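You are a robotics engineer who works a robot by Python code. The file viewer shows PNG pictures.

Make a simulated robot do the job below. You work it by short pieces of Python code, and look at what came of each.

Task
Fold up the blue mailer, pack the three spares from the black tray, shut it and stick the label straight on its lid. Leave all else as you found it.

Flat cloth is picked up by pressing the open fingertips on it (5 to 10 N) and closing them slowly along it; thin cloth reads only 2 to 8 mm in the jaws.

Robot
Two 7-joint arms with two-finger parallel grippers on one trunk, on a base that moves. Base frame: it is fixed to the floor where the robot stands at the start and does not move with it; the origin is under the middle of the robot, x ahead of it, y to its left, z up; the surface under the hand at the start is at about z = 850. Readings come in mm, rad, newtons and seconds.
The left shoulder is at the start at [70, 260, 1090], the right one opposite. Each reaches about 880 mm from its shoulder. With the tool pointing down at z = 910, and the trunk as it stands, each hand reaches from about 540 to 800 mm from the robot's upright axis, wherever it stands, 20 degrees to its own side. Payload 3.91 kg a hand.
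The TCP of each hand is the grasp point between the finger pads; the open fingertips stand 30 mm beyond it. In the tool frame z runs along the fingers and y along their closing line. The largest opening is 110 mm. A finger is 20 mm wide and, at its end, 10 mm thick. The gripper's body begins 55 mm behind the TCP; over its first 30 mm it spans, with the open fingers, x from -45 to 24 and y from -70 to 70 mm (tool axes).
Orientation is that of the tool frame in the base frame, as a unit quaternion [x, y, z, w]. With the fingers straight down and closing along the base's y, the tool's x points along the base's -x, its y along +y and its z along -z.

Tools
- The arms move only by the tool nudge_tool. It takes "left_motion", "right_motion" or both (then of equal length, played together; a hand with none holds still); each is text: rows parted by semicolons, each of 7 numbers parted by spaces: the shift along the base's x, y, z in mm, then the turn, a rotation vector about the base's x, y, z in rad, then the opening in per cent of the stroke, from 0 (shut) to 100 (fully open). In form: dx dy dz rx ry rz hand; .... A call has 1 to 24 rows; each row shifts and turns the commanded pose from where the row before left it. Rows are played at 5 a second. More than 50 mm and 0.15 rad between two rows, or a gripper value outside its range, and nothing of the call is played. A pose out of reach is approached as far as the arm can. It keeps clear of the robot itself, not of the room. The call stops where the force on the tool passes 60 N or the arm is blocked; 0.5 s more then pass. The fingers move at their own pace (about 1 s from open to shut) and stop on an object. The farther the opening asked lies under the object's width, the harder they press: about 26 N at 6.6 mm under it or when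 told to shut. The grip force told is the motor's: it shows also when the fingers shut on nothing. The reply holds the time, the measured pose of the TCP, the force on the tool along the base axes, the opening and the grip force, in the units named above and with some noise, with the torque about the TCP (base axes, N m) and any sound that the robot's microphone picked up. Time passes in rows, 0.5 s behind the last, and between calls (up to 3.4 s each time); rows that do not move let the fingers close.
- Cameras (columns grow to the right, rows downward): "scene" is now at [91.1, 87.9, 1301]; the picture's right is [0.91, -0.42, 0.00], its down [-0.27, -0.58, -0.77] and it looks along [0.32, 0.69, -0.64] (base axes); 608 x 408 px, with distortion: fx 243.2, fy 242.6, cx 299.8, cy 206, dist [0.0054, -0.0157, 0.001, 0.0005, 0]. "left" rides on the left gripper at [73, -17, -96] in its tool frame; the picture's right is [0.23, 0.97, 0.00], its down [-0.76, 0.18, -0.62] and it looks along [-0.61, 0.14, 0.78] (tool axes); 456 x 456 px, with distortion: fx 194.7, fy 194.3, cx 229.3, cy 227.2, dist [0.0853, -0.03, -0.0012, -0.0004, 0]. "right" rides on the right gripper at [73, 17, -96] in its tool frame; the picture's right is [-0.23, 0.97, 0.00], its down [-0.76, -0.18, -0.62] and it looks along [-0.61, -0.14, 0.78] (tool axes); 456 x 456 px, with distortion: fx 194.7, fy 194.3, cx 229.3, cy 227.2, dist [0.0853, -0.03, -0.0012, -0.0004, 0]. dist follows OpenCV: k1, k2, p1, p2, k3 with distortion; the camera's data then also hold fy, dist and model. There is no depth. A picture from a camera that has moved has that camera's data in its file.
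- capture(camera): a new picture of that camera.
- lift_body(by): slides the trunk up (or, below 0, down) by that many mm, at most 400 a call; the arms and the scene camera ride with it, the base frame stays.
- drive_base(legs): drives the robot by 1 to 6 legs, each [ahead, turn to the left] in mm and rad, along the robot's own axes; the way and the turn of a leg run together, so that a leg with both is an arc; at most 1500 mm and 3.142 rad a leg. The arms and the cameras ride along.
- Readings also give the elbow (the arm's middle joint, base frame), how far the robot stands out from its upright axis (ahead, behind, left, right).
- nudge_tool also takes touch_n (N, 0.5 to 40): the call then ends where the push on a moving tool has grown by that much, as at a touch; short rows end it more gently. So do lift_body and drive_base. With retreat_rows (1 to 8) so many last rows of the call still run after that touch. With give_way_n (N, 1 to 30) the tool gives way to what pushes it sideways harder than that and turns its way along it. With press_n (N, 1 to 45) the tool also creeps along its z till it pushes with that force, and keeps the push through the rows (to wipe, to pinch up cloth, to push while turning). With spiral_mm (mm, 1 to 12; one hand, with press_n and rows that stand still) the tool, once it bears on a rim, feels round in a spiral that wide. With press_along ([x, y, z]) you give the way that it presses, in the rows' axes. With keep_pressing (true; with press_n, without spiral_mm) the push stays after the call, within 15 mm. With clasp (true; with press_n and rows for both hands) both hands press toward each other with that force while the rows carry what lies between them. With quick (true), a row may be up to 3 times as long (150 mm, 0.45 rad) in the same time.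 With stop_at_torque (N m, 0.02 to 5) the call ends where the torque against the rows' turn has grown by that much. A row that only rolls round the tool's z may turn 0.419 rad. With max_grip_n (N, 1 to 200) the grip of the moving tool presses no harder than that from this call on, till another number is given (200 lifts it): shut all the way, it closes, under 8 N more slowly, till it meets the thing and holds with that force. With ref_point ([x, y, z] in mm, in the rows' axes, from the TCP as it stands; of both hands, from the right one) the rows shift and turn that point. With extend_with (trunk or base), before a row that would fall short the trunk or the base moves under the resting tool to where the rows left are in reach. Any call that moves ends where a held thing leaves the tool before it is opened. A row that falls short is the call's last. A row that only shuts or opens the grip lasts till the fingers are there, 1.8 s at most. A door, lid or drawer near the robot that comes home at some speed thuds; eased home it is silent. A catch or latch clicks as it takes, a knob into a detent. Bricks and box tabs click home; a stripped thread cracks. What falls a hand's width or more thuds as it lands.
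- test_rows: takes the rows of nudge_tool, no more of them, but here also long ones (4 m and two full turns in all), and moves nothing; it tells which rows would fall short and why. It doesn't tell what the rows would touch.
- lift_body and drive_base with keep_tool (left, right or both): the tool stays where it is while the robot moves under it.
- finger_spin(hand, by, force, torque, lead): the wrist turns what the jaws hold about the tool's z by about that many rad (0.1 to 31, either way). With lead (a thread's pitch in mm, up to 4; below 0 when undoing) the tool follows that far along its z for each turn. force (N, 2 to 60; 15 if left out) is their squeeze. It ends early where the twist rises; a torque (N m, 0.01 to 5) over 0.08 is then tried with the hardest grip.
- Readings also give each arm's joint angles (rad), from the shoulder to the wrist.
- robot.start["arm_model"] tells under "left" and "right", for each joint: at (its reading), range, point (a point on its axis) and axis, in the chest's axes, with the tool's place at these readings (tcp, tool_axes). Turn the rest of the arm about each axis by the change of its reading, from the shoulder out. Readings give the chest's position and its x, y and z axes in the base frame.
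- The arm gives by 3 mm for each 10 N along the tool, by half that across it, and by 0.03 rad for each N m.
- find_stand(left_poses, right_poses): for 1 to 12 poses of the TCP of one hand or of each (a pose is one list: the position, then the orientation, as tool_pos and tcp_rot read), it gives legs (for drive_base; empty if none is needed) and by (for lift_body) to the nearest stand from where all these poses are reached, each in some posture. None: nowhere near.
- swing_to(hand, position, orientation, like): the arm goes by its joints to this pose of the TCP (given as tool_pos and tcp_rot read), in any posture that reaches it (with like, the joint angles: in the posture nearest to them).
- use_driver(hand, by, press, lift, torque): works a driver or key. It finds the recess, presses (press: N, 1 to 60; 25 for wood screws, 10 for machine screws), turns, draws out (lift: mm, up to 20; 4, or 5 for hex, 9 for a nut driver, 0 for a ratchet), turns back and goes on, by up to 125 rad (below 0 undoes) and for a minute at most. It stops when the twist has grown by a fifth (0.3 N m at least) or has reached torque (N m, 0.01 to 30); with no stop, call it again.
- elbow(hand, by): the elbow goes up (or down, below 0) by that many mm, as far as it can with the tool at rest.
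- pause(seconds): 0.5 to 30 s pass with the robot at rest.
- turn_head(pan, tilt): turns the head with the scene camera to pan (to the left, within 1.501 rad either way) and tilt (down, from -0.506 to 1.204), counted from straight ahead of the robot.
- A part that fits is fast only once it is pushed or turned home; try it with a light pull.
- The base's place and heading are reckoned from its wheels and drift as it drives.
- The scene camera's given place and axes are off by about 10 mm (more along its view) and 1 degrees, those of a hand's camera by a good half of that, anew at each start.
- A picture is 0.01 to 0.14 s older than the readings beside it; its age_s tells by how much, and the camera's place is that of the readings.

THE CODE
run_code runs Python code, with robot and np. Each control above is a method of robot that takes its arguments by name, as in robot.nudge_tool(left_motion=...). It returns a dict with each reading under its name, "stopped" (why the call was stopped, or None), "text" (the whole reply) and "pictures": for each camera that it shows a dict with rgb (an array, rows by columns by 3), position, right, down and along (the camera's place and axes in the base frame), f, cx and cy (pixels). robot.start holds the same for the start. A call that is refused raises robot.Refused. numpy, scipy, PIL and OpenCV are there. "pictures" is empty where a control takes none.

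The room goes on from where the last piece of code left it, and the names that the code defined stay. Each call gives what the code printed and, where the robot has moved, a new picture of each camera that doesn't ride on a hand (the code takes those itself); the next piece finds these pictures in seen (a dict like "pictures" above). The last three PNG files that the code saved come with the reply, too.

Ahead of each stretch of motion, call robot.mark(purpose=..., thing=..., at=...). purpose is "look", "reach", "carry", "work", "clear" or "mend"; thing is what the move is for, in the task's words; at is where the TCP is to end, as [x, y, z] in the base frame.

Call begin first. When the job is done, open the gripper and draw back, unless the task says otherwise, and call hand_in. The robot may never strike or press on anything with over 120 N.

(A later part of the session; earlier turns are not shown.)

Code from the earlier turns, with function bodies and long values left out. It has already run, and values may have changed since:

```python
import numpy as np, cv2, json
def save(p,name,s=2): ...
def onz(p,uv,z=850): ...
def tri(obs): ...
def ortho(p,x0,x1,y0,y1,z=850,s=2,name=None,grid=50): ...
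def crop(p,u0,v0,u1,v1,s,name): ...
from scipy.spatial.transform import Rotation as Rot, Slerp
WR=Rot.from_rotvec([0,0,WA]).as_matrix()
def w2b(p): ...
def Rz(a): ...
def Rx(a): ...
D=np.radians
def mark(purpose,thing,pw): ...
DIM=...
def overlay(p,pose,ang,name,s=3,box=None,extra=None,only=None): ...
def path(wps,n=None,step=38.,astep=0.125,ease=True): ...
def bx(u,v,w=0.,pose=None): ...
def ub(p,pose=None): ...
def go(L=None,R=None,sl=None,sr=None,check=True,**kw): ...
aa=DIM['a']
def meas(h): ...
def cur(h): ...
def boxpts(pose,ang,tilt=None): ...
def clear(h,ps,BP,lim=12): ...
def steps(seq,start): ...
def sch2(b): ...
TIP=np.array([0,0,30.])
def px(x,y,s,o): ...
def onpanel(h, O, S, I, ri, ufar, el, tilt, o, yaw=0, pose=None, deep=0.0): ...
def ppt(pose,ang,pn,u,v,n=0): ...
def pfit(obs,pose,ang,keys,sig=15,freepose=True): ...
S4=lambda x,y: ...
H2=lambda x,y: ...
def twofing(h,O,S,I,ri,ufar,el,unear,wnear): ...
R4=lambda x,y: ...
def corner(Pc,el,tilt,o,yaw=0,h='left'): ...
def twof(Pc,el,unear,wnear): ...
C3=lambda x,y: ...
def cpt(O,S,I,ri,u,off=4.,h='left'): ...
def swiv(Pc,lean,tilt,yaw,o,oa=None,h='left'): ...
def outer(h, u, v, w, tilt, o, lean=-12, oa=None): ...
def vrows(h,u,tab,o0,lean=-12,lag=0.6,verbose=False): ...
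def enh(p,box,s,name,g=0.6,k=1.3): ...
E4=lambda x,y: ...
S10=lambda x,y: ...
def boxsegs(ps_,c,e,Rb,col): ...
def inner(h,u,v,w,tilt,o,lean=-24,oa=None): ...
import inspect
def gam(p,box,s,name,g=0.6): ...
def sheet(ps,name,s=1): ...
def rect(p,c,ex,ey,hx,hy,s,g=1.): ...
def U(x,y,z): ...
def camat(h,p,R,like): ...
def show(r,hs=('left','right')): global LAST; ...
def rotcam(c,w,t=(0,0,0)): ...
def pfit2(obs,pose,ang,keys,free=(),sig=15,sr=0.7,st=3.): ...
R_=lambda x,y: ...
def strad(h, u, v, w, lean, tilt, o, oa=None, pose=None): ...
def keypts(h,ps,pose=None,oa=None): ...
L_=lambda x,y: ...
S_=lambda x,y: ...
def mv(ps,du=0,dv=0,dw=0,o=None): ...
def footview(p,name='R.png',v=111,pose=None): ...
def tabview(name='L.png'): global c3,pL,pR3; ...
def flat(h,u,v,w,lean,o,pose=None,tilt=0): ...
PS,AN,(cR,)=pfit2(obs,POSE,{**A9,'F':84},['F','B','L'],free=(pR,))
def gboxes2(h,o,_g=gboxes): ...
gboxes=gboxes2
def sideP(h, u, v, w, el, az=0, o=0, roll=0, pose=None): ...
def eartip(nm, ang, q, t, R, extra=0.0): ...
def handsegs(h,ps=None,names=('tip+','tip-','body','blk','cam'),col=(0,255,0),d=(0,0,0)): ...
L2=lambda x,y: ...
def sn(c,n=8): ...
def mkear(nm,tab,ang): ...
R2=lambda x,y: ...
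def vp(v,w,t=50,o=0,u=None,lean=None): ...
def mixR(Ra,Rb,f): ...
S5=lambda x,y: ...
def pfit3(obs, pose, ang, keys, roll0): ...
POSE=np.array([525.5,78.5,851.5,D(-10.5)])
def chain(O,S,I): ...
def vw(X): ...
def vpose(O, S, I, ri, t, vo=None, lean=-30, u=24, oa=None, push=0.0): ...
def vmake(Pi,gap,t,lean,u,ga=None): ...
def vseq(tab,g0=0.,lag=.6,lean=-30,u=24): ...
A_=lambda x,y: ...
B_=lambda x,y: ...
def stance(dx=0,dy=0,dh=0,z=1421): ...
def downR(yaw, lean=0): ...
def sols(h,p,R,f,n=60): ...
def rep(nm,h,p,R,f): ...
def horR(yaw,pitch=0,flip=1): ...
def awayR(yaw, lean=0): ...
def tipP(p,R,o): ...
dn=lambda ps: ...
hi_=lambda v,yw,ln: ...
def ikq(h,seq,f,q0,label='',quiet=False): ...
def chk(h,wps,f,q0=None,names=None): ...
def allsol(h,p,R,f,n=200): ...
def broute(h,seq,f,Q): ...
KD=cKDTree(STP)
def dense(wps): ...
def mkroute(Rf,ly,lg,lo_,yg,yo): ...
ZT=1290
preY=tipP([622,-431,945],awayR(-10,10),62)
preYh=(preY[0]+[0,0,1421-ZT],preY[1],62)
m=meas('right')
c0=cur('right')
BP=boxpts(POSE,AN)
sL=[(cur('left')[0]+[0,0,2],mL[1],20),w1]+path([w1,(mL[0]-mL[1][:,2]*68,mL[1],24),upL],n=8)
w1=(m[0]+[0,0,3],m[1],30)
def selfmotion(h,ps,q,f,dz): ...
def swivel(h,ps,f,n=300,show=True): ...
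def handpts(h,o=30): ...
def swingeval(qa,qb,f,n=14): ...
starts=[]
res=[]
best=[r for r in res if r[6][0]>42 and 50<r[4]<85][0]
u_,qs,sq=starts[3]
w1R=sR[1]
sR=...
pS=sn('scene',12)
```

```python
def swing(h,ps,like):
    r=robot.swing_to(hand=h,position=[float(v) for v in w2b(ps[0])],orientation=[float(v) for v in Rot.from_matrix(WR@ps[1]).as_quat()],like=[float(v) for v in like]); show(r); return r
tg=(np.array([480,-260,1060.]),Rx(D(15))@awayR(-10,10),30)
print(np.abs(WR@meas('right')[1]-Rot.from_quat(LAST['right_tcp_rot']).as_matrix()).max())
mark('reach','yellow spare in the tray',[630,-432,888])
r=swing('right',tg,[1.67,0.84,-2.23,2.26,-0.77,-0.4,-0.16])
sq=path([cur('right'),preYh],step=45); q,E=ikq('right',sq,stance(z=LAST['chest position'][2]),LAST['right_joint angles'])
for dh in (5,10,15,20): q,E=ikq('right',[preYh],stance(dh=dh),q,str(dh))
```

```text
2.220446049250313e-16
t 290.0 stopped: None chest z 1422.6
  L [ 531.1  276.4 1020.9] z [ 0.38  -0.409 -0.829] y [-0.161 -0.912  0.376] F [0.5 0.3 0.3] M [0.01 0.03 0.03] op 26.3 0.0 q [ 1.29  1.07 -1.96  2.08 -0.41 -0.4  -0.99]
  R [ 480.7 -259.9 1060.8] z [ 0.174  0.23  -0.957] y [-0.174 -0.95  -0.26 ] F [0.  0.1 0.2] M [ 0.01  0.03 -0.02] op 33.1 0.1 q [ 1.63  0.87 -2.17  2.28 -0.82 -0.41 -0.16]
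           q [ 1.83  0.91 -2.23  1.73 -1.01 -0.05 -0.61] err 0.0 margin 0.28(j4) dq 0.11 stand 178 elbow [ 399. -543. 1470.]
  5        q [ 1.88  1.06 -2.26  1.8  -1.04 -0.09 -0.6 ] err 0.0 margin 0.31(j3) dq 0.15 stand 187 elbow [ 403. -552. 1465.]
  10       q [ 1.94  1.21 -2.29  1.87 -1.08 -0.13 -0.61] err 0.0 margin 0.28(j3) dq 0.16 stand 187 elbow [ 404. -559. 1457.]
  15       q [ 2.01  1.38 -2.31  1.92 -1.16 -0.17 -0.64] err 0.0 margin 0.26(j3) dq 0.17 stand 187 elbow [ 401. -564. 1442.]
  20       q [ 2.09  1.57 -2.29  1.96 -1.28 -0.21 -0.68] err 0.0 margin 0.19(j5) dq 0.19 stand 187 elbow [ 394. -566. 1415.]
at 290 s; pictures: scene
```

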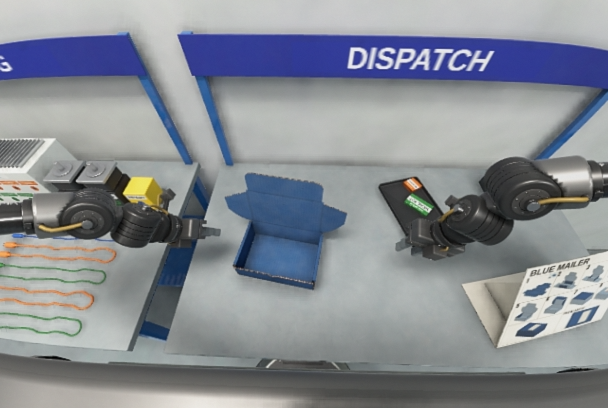

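```python
f0=stance(z=ZT); qq,_=ikq('right',sq,stance(),LAST['right_joint angles'],quiet=True)
qq,_=ikq('right',path([preY,tipP([630,-432,857],awayR(-10,10),62)],ease=False),f0,qq,'grasp')
assert _<1
r=go(R=sq)
r=robot.lift_body(by=float(ZT-LAST['chest position'][2]),keep_tool='left'); show(r)
pR=sn('right',12); pS=sn('scene',12); save(pR,'R.png')
ortho(pR,560,920,-560,-280,z=874,s=3,name='L.png')
```

```text
grasp    q [ 1.63  0.85 -2.25  1.57 -0.83 -0.1  -0.67] err 0.0 margin 0.32(j3) dq 0.07 stand 145 elbow [ 420. -526. 1286.]
t 292.2 stopped: None chest z 1419.2
  L [ 531.   276.2 1021. ] z [ 0.38  -0.409 -0.829] y [-0.161 -0.912  0.376] F [-0.3  0.1  0.1] M [ 0.01  0.03 -0.02] op 26.3 0.2 q [ 1.29  1.07 -1.96  2.09 -0.42 -0.4  -0.99]
  R [ 615.6 -430.1 1104.3] z [ 0.165 -0.032 -0.986] y [-0.171 -0.985  0.003] F [ 0.7 -0.7  0.5] M [ 0.04 -0.    0.02] op 68.0 0.2 q [ 1.78  0.93 -2.12  1.72 -1.08 -0.07 -0.63]
t 294.9 stopped: None chest z 1291.0
  L [ 530.8  276.2 1021.3] z [ 0.38  -0.409 -0.829] y [-0.161 -0.912  0.376] F [ 0.   0.  -0.6] M [-0.03  0.   -0.01] op 26.3 0.1 q [ 1.65  1.14 -1.89  2.31 -0.78 -0.3  -0.64]
  R [ 616.3 -429.5  975.5] z [ 0.167 -0.032 -0.985] y [-0.171 -0.985  0.003] F [ 0.7  0.4 -0.1] M [-0.03  0.01  0.  ] op 68.0 0.0 q [ 1.78  0.93 -2.12  1.72 -1.08 -0.07 -0.64]
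at 295 s; pictures: scene, R.png, L.png
```

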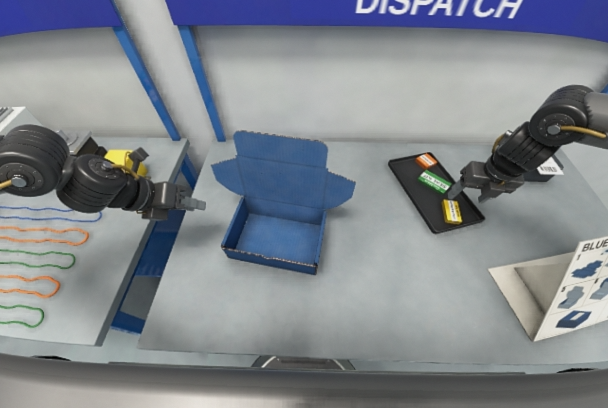

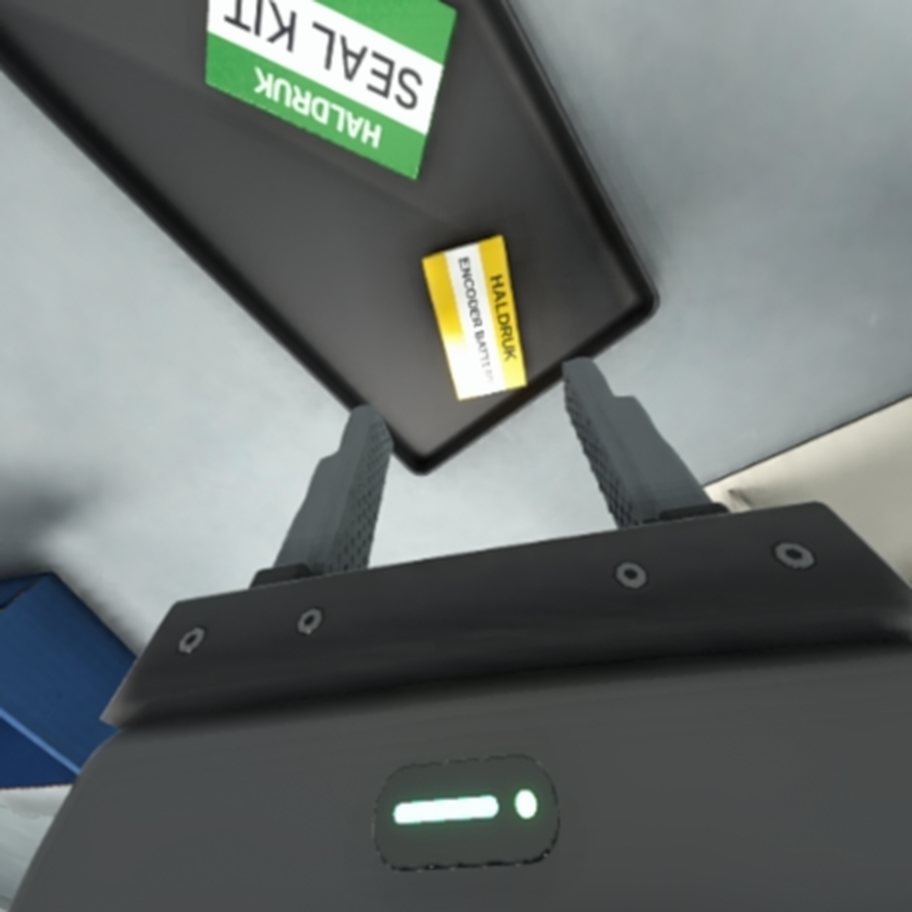

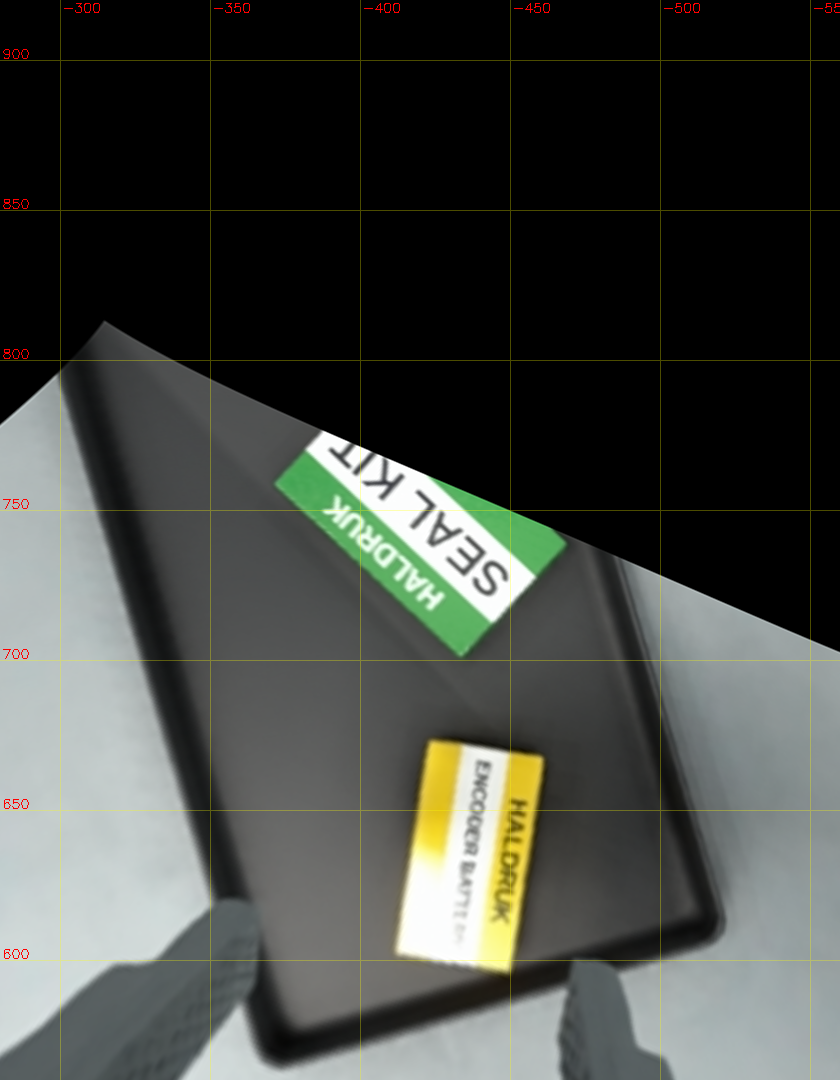

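```python
crop(pS,405,145,495,240,10,'S.png')
for z in (868,872,876):
    print(z,onz(pR,np.array([R2(422,258),R2(502,235),R2(527,385),R2(459,400)]),z).round(0).tolist())
```

```text
Traceback (most recent call last):
  File "code224", line 3, in <module>
    print(z,onz(pR,np.array([R2(422,258),R2(502,235),R2(527,385),R2(459,400)]),z).round(0).tolist())
            ~~~^^^^^^^^^^^^^^^^^^^^^^^^^^^^^^^^^^^^^^^^^^^^^^^^^^^^^^^^^^^^^^^^^^
  File "code3", line 23, in onz
    d=ray(p,uv); t=(z-p['position'][2])/d[:,2]; return p['position']+d*t[:,None]
  File "code3", line 20, in ray
    K,D=KD(p); n=cv2.undistortPointsIter(np.array(uv,float).reshape(-1,1,2),K,D,None,None,(cv2.TERM_CRITERIA_COUNT|cv2.TERM_CRITERIA_EPS,100,1e-9)).reshape(-1,2)
        ~~^^^
TypeError: 'scipy.spatial._ckdtree.cKDTree' object is not callable
at 295 s; pictures: S.png
```

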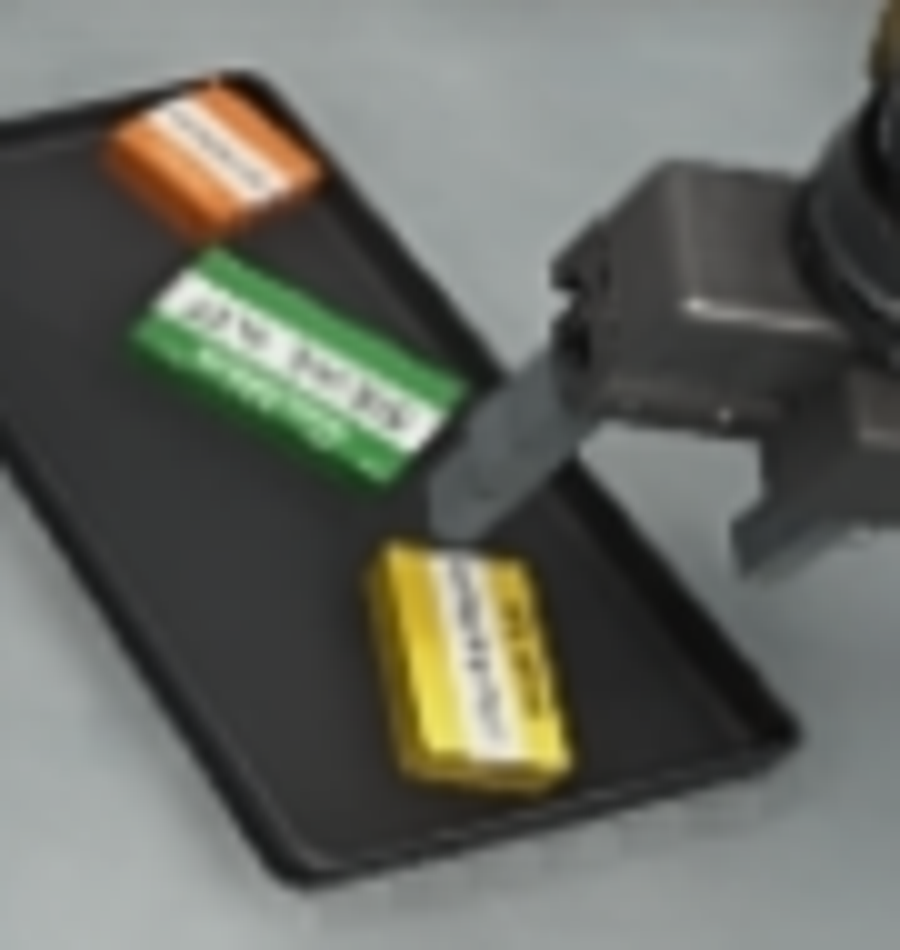

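```python
KST=KD
print({k:v for k,v in pR.items() if k!='rgb'})
def KD(p): return np.array([[p['f'],0,p['cx']],[0,p.get('fy',p['f']),p['cy']],[0,0,1.]]),np.array(p['dist'],float)
src=inspect.getsource(broute).replace('KD.query','KST.query'); exec(src)
src=inspect.getsource(swingeval).replace('KD.query','KST.query'); exec(src)
A_=lambda x,y:px(x,y,10,(405,145))
for nm,v in dict(yel=[((388,541),(422,258)),((521,561),(502,235)),((574,767),(527,385)),((425,749),(459,400))],grn=[((130,331),(205,80)),((387,484),(415,180)),((470,384),(458,8))],tray=[((802,742),(659,300)),((297,890),(421,474))]).items():
    T_=[tri([(pS,A_(*a_)),(pR,R2(*b_))]) for a_,b_ in v]; X=np.array([t[0] for t in T_]); print(nm,X.round(0).tolist(),np.round([t[1][0] for t in T_],1),np.linalg.norm(np.roll(X,-1,0)-X,axis=1).round(0))
```

```text
{'position': array([ 673.622, -447.309, 1082.608]), 'right': array([-0.388, -0.921, -0.022]), 'down': array([-0.811,  0.33 ,  0.484]), 'along': array([-0.438,  0.205, -0.875]), 'f': 194.7, 'cx': 229.3, 'cy': 227.2, 'fy': 194.3, 'dist': array([ 0.085, -0.03 , -0.001, -0.   ,  0.   ]), 'model': 'radial', 'age_s': 0.045}
yel [[674.0, -423.0, 870.0], [668.0, -461.0, 870.0], [594.0, -451.0, 870.0], [600.0, -411.0, 868.0]] [0.4 0.1 0.8 0.2] [39. 75. 40. 75.]
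grn [[764.0, -368.0, 865.0], [702.0, -433.0, 865.0], [741.0, -470.0, 868.0]] [0.4 0.5 0.1] [ 90.  54. 105.]
tray [[608.0, -526.0, 864.0], [557.0, -366.0, 859.0]] [1.  0.7] [168. 168.]
at 295 s; pictures: none, as the robot has not moved
```

```python
gY=tipP([634,-436.5,858],awayR(-9,10),62)
sq=path([cur('right'),(gY[0]+[0,0,35],gY[1],62),gY],n=6)
r=go(R=sq)
if r['stopped'] is None and LAST['right_contact_force'][2]<3:
    r=go(R=[(gY[0],gY[1],20)]*3,max_grip_n=15)
pR=sn('right',6); save(pR,'R.png')
```

```text
t 296.6 stopped: None chest z 1291.0
  L [ 530.8  276.2 1021. ] z [ 0.38  -0.409 -0.829] y [-0.161 -0.912  0.376] F [-0.9 -1.3 -0.5] M [-0.01  0.    0.  ] op 26.3 0.0 q [ 1.65  1.14 -1.89  2.31 -0.78 -0.3  -0.64]
  R [ 628.2 -434.3  885.6] z [ 0.171 -0.032 -0.985] y [-0.161 -0.987  0.004] F [0.2 0.  0.1] M [-0.02 -0.02 -0.01] op 68.0 0.0 q [ 1.57  0.87 -2.12  1.54 -0.9  -0.12 -0.74]
t 298.3 stopped: None chest z 1291.0
  L [ 530.9  276.2 1020.8] z [ 0.38  -0.409 -0.829] y [-0.161 -0.912  0.376] F [ 0.2 -0.9 -1.1] M [-0.04 -0.02 -0.03] op 26.3 0.0 q [ 1.65  1.14 -1.89  2.31 -0.78 -0.3  -0.64]
  R [ 629.7 -437.8  889. ] z [ 0.173 -0.024 -0.985] y [-0.156 -0.988 -0.003] F [-0.3  0.3  0.3] M [-0.02 -0.02 -0.02] op 42.7 0.2 q [ 1.57  0.88 -2.12  1.54 -0.9  -0.11 -0.75]
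at 298 s; pictures: scene, R.png
```

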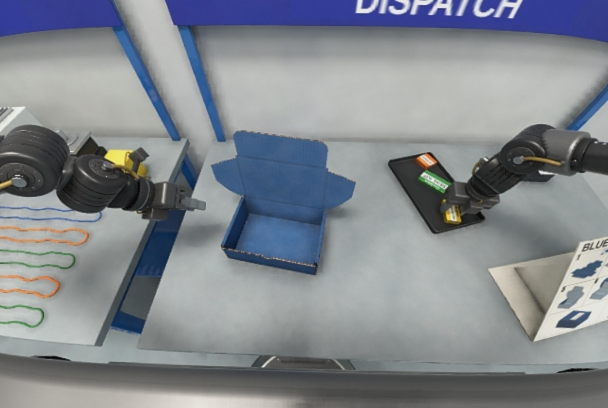

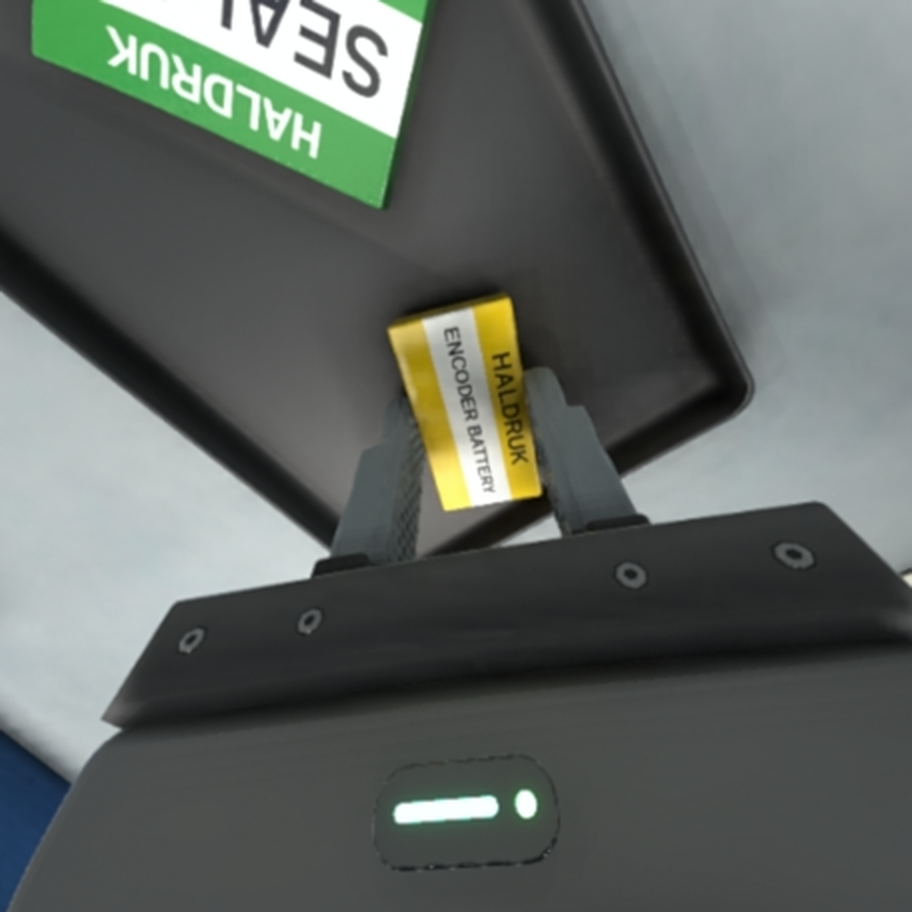

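```python
pS=sn('scene',12); overlay(pS,POSE,AN,'S.png',6,(200,120,380,290),only=['base','F','B','L','T','dl','dr','Sl','Sr'])
def toBox(v,ln,u=10,yaw=None): 
    R=awayR(np.degrees(POSE[3]),ln); return R
m=meas('right'); Rb=awayR(np.degrees(POSE[3]),10)
VY=-68
wp=[m,(m[0]+[0,0,45],m[1],20),tipP([560,-330,955],Rb,20),tipP(bx(2,-235,112),Rb,20),tipP(bx(4,VY-25,110),Rb,20),tipP(bx(10,VY,75),Rb,20),tipP(bx(12,VY,22),Rb,20)]
sq=path(wp,step=42); print(len(sq),steps(sq,m))
for f_ in (stance(z=ZT),): ikq('right',sq,f_,LAST['right_joint angles'])
for x in sq[8:]: print(ub(x[0]+x[1]@TIP).round(0),clear('right',(x[0],x[1],37),BP,20))
```

```text
18 (np.float64(45.80111696370905), 0.006934415221454972)
           q [ 1.55 -0.13 -2.03  1.71 -1.2  -0.23  0.45] err 0.0 margin 0.17(j4) dq 0.19 stand 155 elbow [ 522. -183. 1270.]
[  26. -293.  111.] table 111(tip+) 
[   9. -260.  112.] table 112(tip+) 
[   1. -226.  112.] table 112(tip+) 
[  -2. -187.  112.] table 112(tip+) 
[  -1. -146.  111.] table 111(tip+) 
[   2. -110.  111.] table 110(tip+) 
[  6. -82. 103.] table 103(tip+) cam/T:14
[ 11. -68.  67.] table 67(tip+) cam/L:7 cam/T:9 tip+/Ir:13 tip+/Sr:13 cam/dr:13 tip+/eBr:17 fing+/Ir:18
[ 12. -68.  38.] table 38(tip+) cam/L:3 fing+/Ir:9 fing+/Sr:9 cam/dr:10 tip+/Ir:13 fing+/eBr:13 fing+/eFr:14
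[ 12. -68.  22.] table 22(tip+) cam/L:2 cam/dr:8 fing+/Ir:9 fing+/Sr:9 fing+/eBr:13 tip+/Ir:13 fing+/eFr:13
at 298 s; pictures: S.png
```

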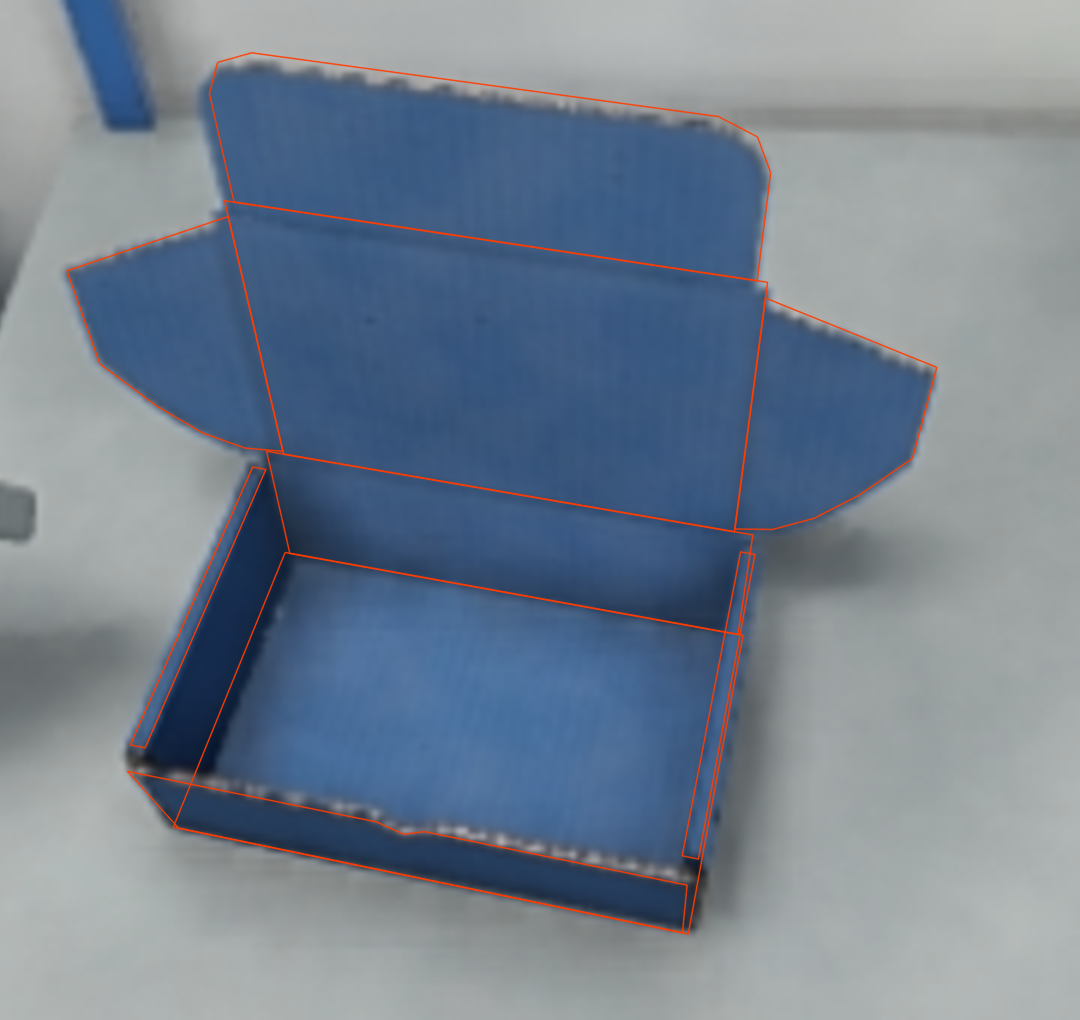

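```python
AN.update(L=2.8); BP=boxpts(POSE,AN)
m=meas('right')
wp=[m,(m[0]+[0,0,45],m[1],20),tipP([555,-330,955],Rb,20),tipP(bx(0,-235,112),Rb,20),tipP(bx(-2,VY-25,110),Rb,20),tipP(bx(0,VY,75),Rb,20),tipP(bx(0,VY,15),Rb,20)]
sq=[m]+path(wp,step=42); print(len(sq),steps(sq,m),clear('right',(sq[-1][0],sq[-1][1],37),BP,20))
mark('carry','yellow spare into the mailer',tipP(bx(0,VY,7),Rb,0)[0])
r=go(R=sq)
pR=sn('right',6); save(pR,'R.png')
```

```text
20 (np.float64(44.628129320300154), 0.006508761376714814) table 15(tip+) fing+/Ir:9 fing+/Sr:9 cam/L:11 tip+/base:12 tip-/base:12 car/Ir:12 car/Sr:12
t 303.1 stopped: None chest z 1292.0
  L [ 531.   276.3 1020.8] z [ 0.38  -0.409 -0.829] y [-0.161 -0.912  0.376] F [ 0.3  0.4 -0.8] M [-0.02 -0.   -0.02] op 26.3 0.0 q [ 1.64  1.14 -1.89  2.31 -0.77 -0.3  -0.65]
  R [508.9  14.  894.7] z [ 0.177 -0.034 -0.984] y [-0.182 -0.983  0.001] F [-0.4 -0.3 -0.1] M [-0.04  0.   -0.02] op 39.4 15.1 q [ 1.57 -0.16 -2.09  1.73 -1.14 -0.24  0.5 ]
at 303 s; pictures: scene, R.png
```

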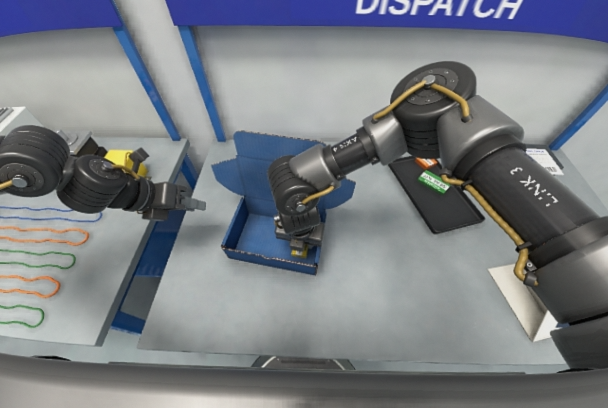

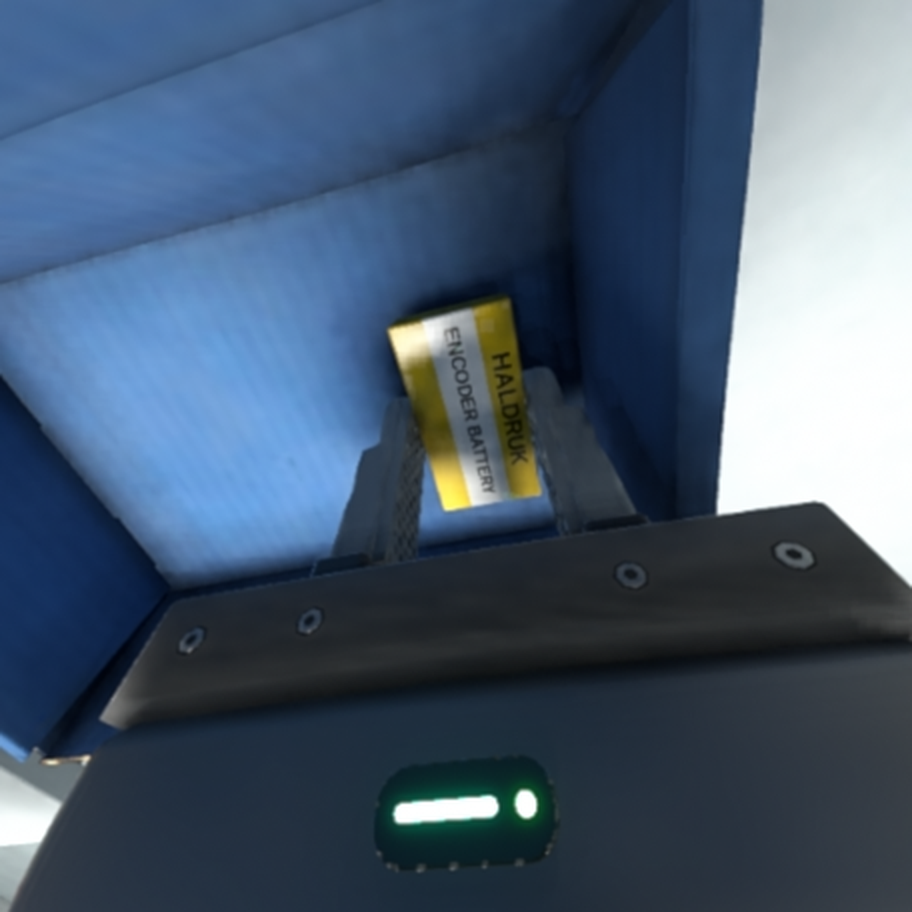

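```python
import inspect
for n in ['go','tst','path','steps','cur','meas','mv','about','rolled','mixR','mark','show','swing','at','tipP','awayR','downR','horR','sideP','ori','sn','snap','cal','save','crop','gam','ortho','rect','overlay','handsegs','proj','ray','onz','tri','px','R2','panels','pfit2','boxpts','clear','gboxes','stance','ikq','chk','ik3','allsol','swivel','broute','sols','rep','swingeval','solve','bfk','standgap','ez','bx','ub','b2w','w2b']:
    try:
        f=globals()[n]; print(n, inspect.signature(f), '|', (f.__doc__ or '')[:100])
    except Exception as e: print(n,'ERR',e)
print(POSE,AN)
print(cur('right'),meas('right'))
```

```text
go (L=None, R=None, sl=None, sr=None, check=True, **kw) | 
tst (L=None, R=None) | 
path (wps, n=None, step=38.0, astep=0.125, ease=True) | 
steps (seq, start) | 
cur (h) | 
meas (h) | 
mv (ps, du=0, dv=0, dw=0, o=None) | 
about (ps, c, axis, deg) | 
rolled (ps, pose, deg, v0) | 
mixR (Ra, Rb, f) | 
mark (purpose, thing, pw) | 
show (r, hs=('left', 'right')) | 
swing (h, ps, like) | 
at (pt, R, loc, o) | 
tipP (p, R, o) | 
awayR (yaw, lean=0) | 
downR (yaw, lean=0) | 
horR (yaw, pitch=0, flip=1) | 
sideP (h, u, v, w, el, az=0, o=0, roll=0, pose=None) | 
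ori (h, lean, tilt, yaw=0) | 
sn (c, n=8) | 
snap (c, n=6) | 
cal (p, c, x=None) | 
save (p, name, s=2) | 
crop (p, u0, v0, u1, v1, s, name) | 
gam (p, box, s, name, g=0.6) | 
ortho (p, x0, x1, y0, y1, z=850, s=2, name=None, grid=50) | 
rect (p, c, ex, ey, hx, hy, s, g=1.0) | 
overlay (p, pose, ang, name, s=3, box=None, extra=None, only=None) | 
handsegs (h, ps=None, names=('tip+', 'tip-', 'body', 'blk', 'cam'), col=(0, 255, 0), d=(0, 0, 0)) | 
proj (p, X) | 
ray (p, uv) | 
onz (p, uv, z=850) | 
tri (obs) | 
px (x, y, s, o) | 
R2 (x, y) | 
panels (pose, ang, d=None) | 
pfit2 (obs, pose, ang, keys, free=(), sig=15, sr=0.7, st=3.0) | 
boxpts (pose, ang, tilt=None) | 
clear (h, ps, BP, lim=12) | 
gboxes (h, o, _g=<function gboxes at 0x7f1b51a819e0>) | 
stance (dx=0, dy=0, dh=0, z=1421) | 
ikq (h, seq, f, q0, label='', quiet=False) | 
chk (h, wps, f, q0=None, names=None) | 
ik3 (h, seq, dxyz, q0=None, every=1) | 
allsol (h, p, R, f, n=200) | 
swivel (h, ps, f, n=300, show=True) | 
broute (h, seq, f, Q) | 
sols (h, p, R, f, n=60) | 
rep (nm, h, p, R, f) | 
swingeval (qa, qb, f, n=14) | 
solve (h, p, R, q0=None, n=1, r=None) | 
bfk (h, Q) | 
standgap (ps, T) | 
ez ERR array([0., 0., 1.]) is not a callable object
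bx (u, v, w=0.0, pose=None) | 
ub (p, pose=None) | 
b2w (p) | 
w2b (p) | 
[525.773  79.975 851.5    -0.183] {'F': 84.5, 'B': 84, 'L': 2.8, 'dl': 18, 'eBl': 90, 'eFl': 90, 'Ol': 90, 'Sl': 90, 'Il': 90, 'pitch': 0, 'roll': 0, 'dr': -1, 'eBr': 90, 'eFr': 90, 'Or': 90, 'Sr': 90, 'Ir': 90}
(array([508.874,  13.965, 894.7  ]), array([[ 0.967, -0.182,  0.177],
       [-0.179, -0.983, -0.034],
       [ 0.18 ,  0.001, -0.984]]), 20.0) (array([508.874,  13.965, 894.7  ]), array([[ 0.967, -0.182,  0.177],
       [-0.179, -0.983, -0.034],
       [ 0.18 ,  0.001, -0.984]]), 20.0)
at 303 s; pictures: none, as the robot has not moved
```

```python
print(DIM,aa)
for b in gboxes('right',50): print(b[0],b[1].round(1),b[2].round(1))
```

```text
{'a': np.float64(76.82783014165511), 'b': 119.0, 'bf': np.float64(116.45174563573714), 'hf': np.float64(75.85926335079432), 'le': np.float64(72.05288365715923), 'ho': 77.6, 'hs': 6.5, 'hi': 74.7, 'ao': 77.0, 'ai': 73.5, 'ai2': np.float64(69.51703356045753), 'hb': 76.5, 'll': np.float64(149.86069093413272), 'bl': 108.0, 'ld': np.float64(68.97997255023968), 'lt': np.float64(69.87939712105242), 'bt': np.float64(104.03621407449889)} 76.82783014165511
tip+ [ 0.  32.5 15. ] [10.  5. 15.]
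fing+ [  0.   34.5 -24. ] [12.  7. 24.]
car [  0.  35. -53.] [13.   7.5  7. ]
tip- [  0.  -32.5  15. ] [10.  5. 15.]
fing- [  0.  -34.5 -24. ] [12.  7. 24.]
car [  0. -35. -53.] [13.   7.5  7. ]
body [  0.   0. -76.] [24.5 60.  21. ]
blk [-34.5   0.  -74. ] [10.5 20.  16. ]
wrist [   0.    0. -165.] [36. 38. 70.]
cam [  80.3   18.7 -105.4] [15. 15. 13.]
brk [  48.    8. -105.] [26. 10.  6.]
at 303 s; pictures: none, as the robot has not moved
```

```python
S=sn('scene'); Rr_=sn('right'); Ll_=sn('left')
overlay(S,POSE,AN,'a.png',s=2); save(Rr_,'b.png',2); save(Ll_,'c.png',2)
print(ub(cur('right')[0]+cur('right')[1]@TIP),TIP)
```

```text
[  0.805 -68.01   13.689] [ 0.  0. 30.]
at 303 s; pictures: a.png, b.png, c.png
```

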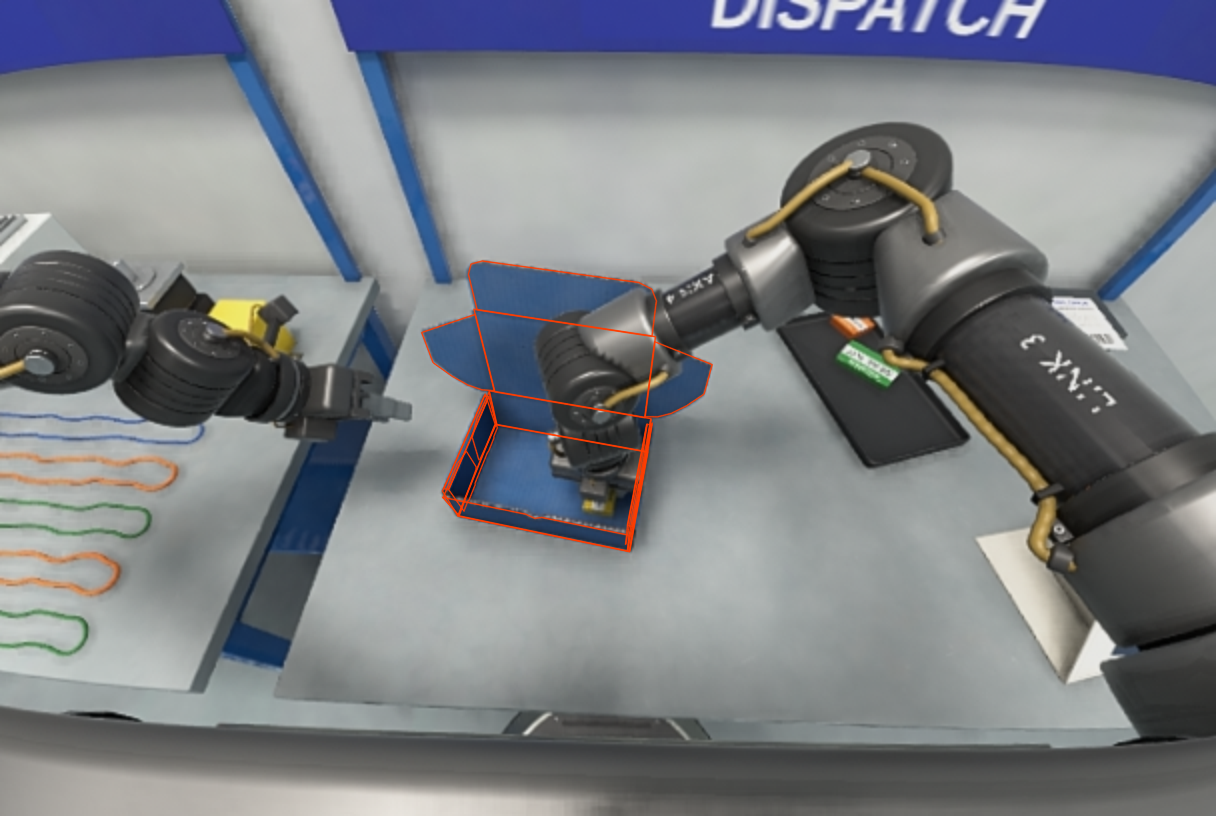

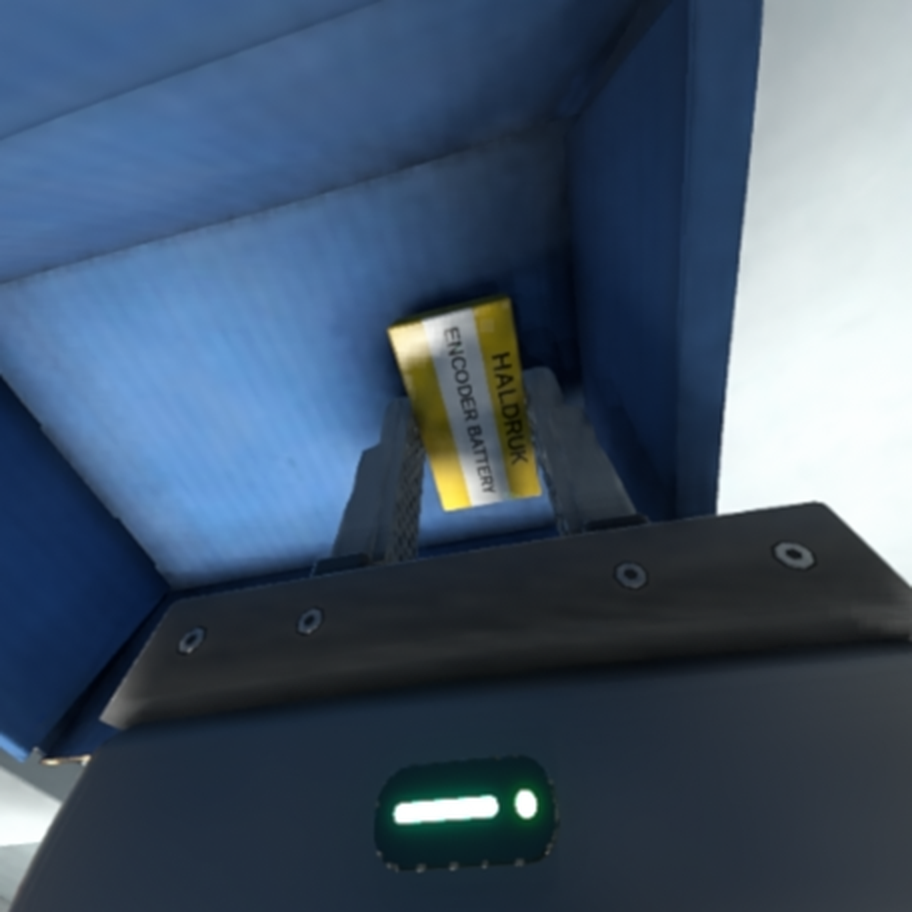

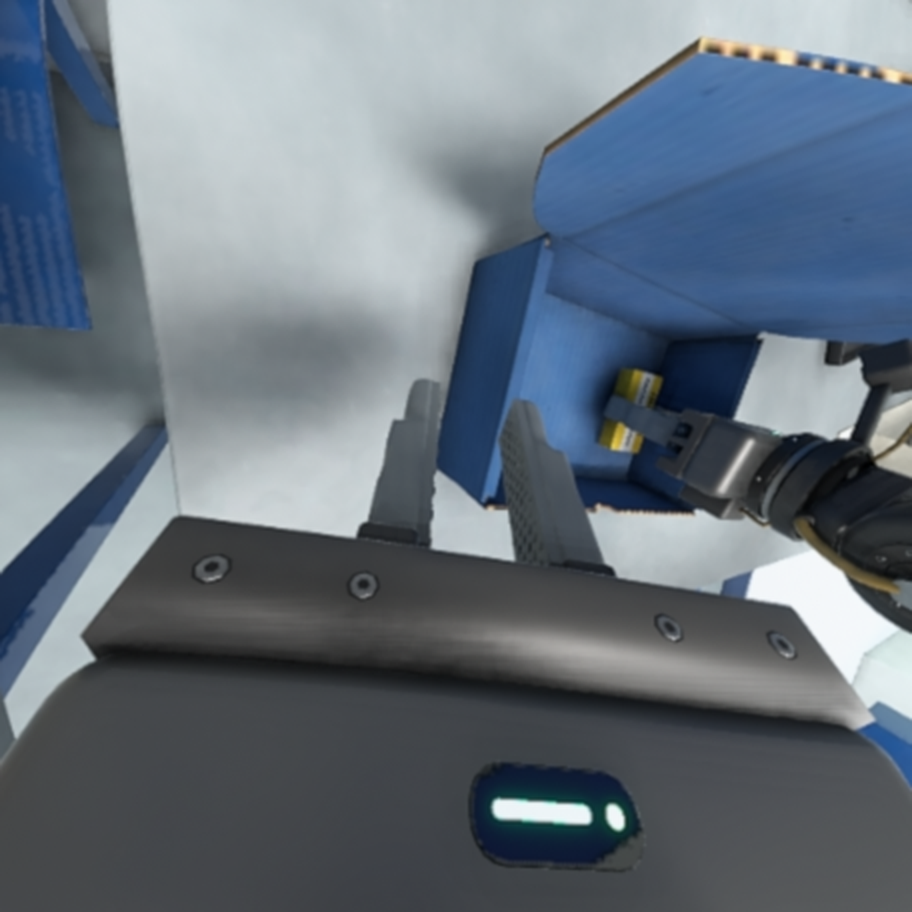

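```python
BP=boxpts(POSE,AN)
c0=cur('right')
print(clear('right',mv(c0,dw=-9,o=45),BP,lim=15))
mark('carry','yellow spare (encoder battery)',mv(c0,dw=-7)[0])
seq=[mv(c0,dw=-d) for d in (3,5.5,7.5,9)]
r=go(R=seq,touch_n=2.0)
print(ub(meas('right')[0]+meas('right')[1]@TIP))
```

```text
table 4(tip-) tip-/base:2 tip+/base:2 car/Ir:3 car/Sr:3 fing+/Ir:4 fing+/Sr:4 body/Or:5
t 304.7 stopped: stopped in row 4 (right hand): the force on the tool changed by as much as was asked; the commanded pose now lies on the row's line, as far along as the tool got chest z 1292.0
  L [ 530.9  276.3 1020.7] z [ 0.38  -0.409 -0.829] y [-0.161 -0.912  0.376] F [0.7 0.1 0.5] M [ 0.01 -0.01  0.01] op 26.3 0.1 q [ 1.64  1.14 -1.89  2.31 -0.77 -0.3  -0.65]
  R [507.6  14.  887.5] z [ 0.173 -0.032 -0.984] y [-0.18  -0.984  0.001] F [ 0.2 -0.3  0.2] M [0.03 0.03 0.01] op 39.4 15.5 q [ 1.55 -0.17 -2.1   1.72 -1.14 -0.25  0.49]
  >> stopped in row 4 (right hand): the force on the tool changed by as much as was asked; the commanded pose now lies on the row's line, as far along as the tool got
[ -0.562 -68.221   6.466]
at 305 s; pictures: scene
```

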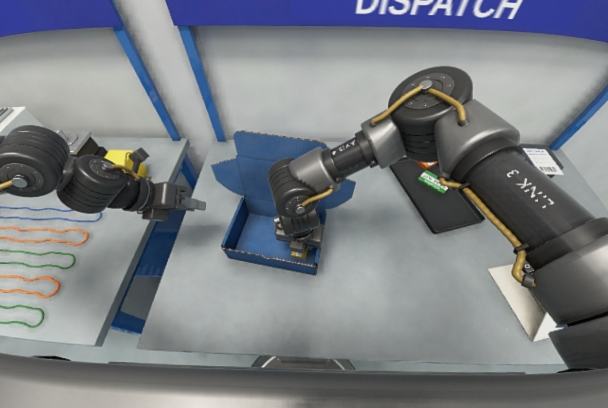

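```python
c0=cur('right')
Rb=awayR(-10.5,10)
o1=44
w_exit=[(c0[0],c0[1],o1),tipP(bx(0,-67,100),Rb,o1),tipP(bx(-2,-110,122),Rb,55),tipP(bx(-5,-235,122),Rb,64)]
Gc=np.array([752.,-419.,857.]); Rg=awayR(47,10)
preG=tipP(Gc+[-8,-8,75],Rg,68)
mid=tipP([640,-330,965],awayR(18,10),68)
for ps in path(w_exit+[mid],ease=False,step=20): print(ub(ps[0]+ps[1]@TIP).round(0),clear('right',ps,BP,lim=15))
for nm,f in (('h0',LAST),('h20',stance(dh=20,z=1290)),('h12',stance(dh=12,z=1290))):
    print(nm)
    q=chk('right',w_exit+[mid,preG,tipP(Gc,Rg,68)],f)
```

```text
[ -0. -68.  32.] table 32(tip-) fing+/Ir:5 fing+/Sr:5 fing+/eFr:9 tip+/Ir:9 fing+/eBr:10 fing+/Or:12 cam/L:12
[ -0. -67.  54.] table 54(tip-) fing+/Ir:7 fing+/Sr:7 tip+/Ir:10 tip+/Sr:10 fing+/Or:13 cam/L:13 tip+/eBr:14
[ -0. -67.  74.] table 74(tip-) tip+/Ir:10 tip+/Sr:10 cam/L:14 cam/T:14
[  0. -67.  90.] table 90(tip-) tip+/Ir:14 tip+/Sr:14 cam/T:15
[ -0. -68. 103.] table 103(tip+) 
[ -1. -83. 115.] table 115(tip+) 
[  -2. -106.  122.] table 121(tip+) 
[  -3. -125.  122.] table 122(tip+) 
[  -4. -145.  122.] table 122(tip+) 
[  -6. -166.  122.] table 122(tip+) 
[  -7. -186.  122.] table 122(tip+) 
[  -7. -206.  122.] table 122(tip+) 
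[  -6. -225.  122.] table 122(tip+) 
[  -4. -242.  122.] table 122(tip+) 
[   2. -258.  122.] table 122(tip+) 
[   9. -273.  122.] table 121(tip+) 
[  18. -287.  121.] table 121(tip+) 
[  30. -301.  121.] table 120(tip+) 
[  43. -314.  120.] table 120(tip+) 
[  59. -326.  119.] table 119(tip+) 
[  76. -337.  119.] table 118(tip+) 
[  95. -348.  118.] table 117(tip+) 
[ 116. -358.  117.] table 116(tip+) 
[ 138. -367.  116.] table 115(tip+) 
[ 162. -375.  115.] table 114(tip+) 
[ 187. -382.  114.] table 113(tip+) 
h0
  0        q [ 1.74 -0.13 -1.96  1.85 -1.23 -0.1   0.58] err 0.0 margin 0.24(j5) dq 0.06 stand 364 elbow [ 518. -181. 1342.]
  1        q [ 1.79 -0.03 -1.94  2.02 -1.25 -0.1   0.64] err 0.0 margin 0.22(j5) dq 0.09 stand 368 elbow [ 520. -220. 1362.]
  2        q [ 1.81  0.27 -2.01  2.35 -1.25 -0.24  0.65] err 0.0 margin 0.16(j4) dq 0.09 stand 322 elbow [ 515. -332. 1366.]
  3        q [ 1.8   0.76 -2.09  1.76 -1.05 -0.01 -0.91] err 0.0 margin 0.21(j4) dq 0.24 stand 236 elbow [ 438. -502. 1342.]
  4        q [ 1.68  0.6  -2.28  0.97 -0.88  0.49 -1.86] err 0.0 margin 0.28(j3) dq 0.21 stand 224 elbow [ 476. -453. 1308.]
  5        q [ 1.5   0.51 -2.29  0.77 -0.76  0.52 -1.86] err 0.0 margin 0.27(j3) dq 0.11 stand 183 elbow [ 490. -422. 1248.]
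h20
  0        q [ 1.76  0.19 -2.03  2.22 -1.26 -0.2   0.95] err 0.0 margin 0.20(j5) dq 0.40 stand 379 elbow [ 600. -134. 1348.]
  1        q [ 1.82  0.27 -2.03  2.38 -1.28 -0.2   1.02] err 0.0 margin 0.13(j4) dq 0.08 stand 382 elbow [ 602. -166. 1369.]
  2        q [ 2.09  0.17 -2.54  2.48 -0.76 -0.32  0.93] err 12.8 margin 0.03(j3) dq 0.53 stand 377 elbow [ 570. -147. 1453.]
h12
  0        q [ 1.75  0.06 -1.99  2.07 -1.25 -0.15  0.8 ] err 0.0 margin 0.22(j5) dq 0.26 stand 369 elbow [ 569. -158. 1346.]
  1        q [ 1.81  0.16 -1.98  2.24 -1.27 -0.15  0.86] err 0.0 margin 0.20(j5) dq 0.08 stand 374 elbow [ 571. -193. 1366.]
  2        q [ 2.08  0.22 -2.54  2.48 -0.76 -0.34  0.75] err 14.6 margin 0.03(j4) dq 0.37 stand 345 elbow [ 547. -235. 1449.]
at 305 s; pictures: none, as the robot has not moved
```

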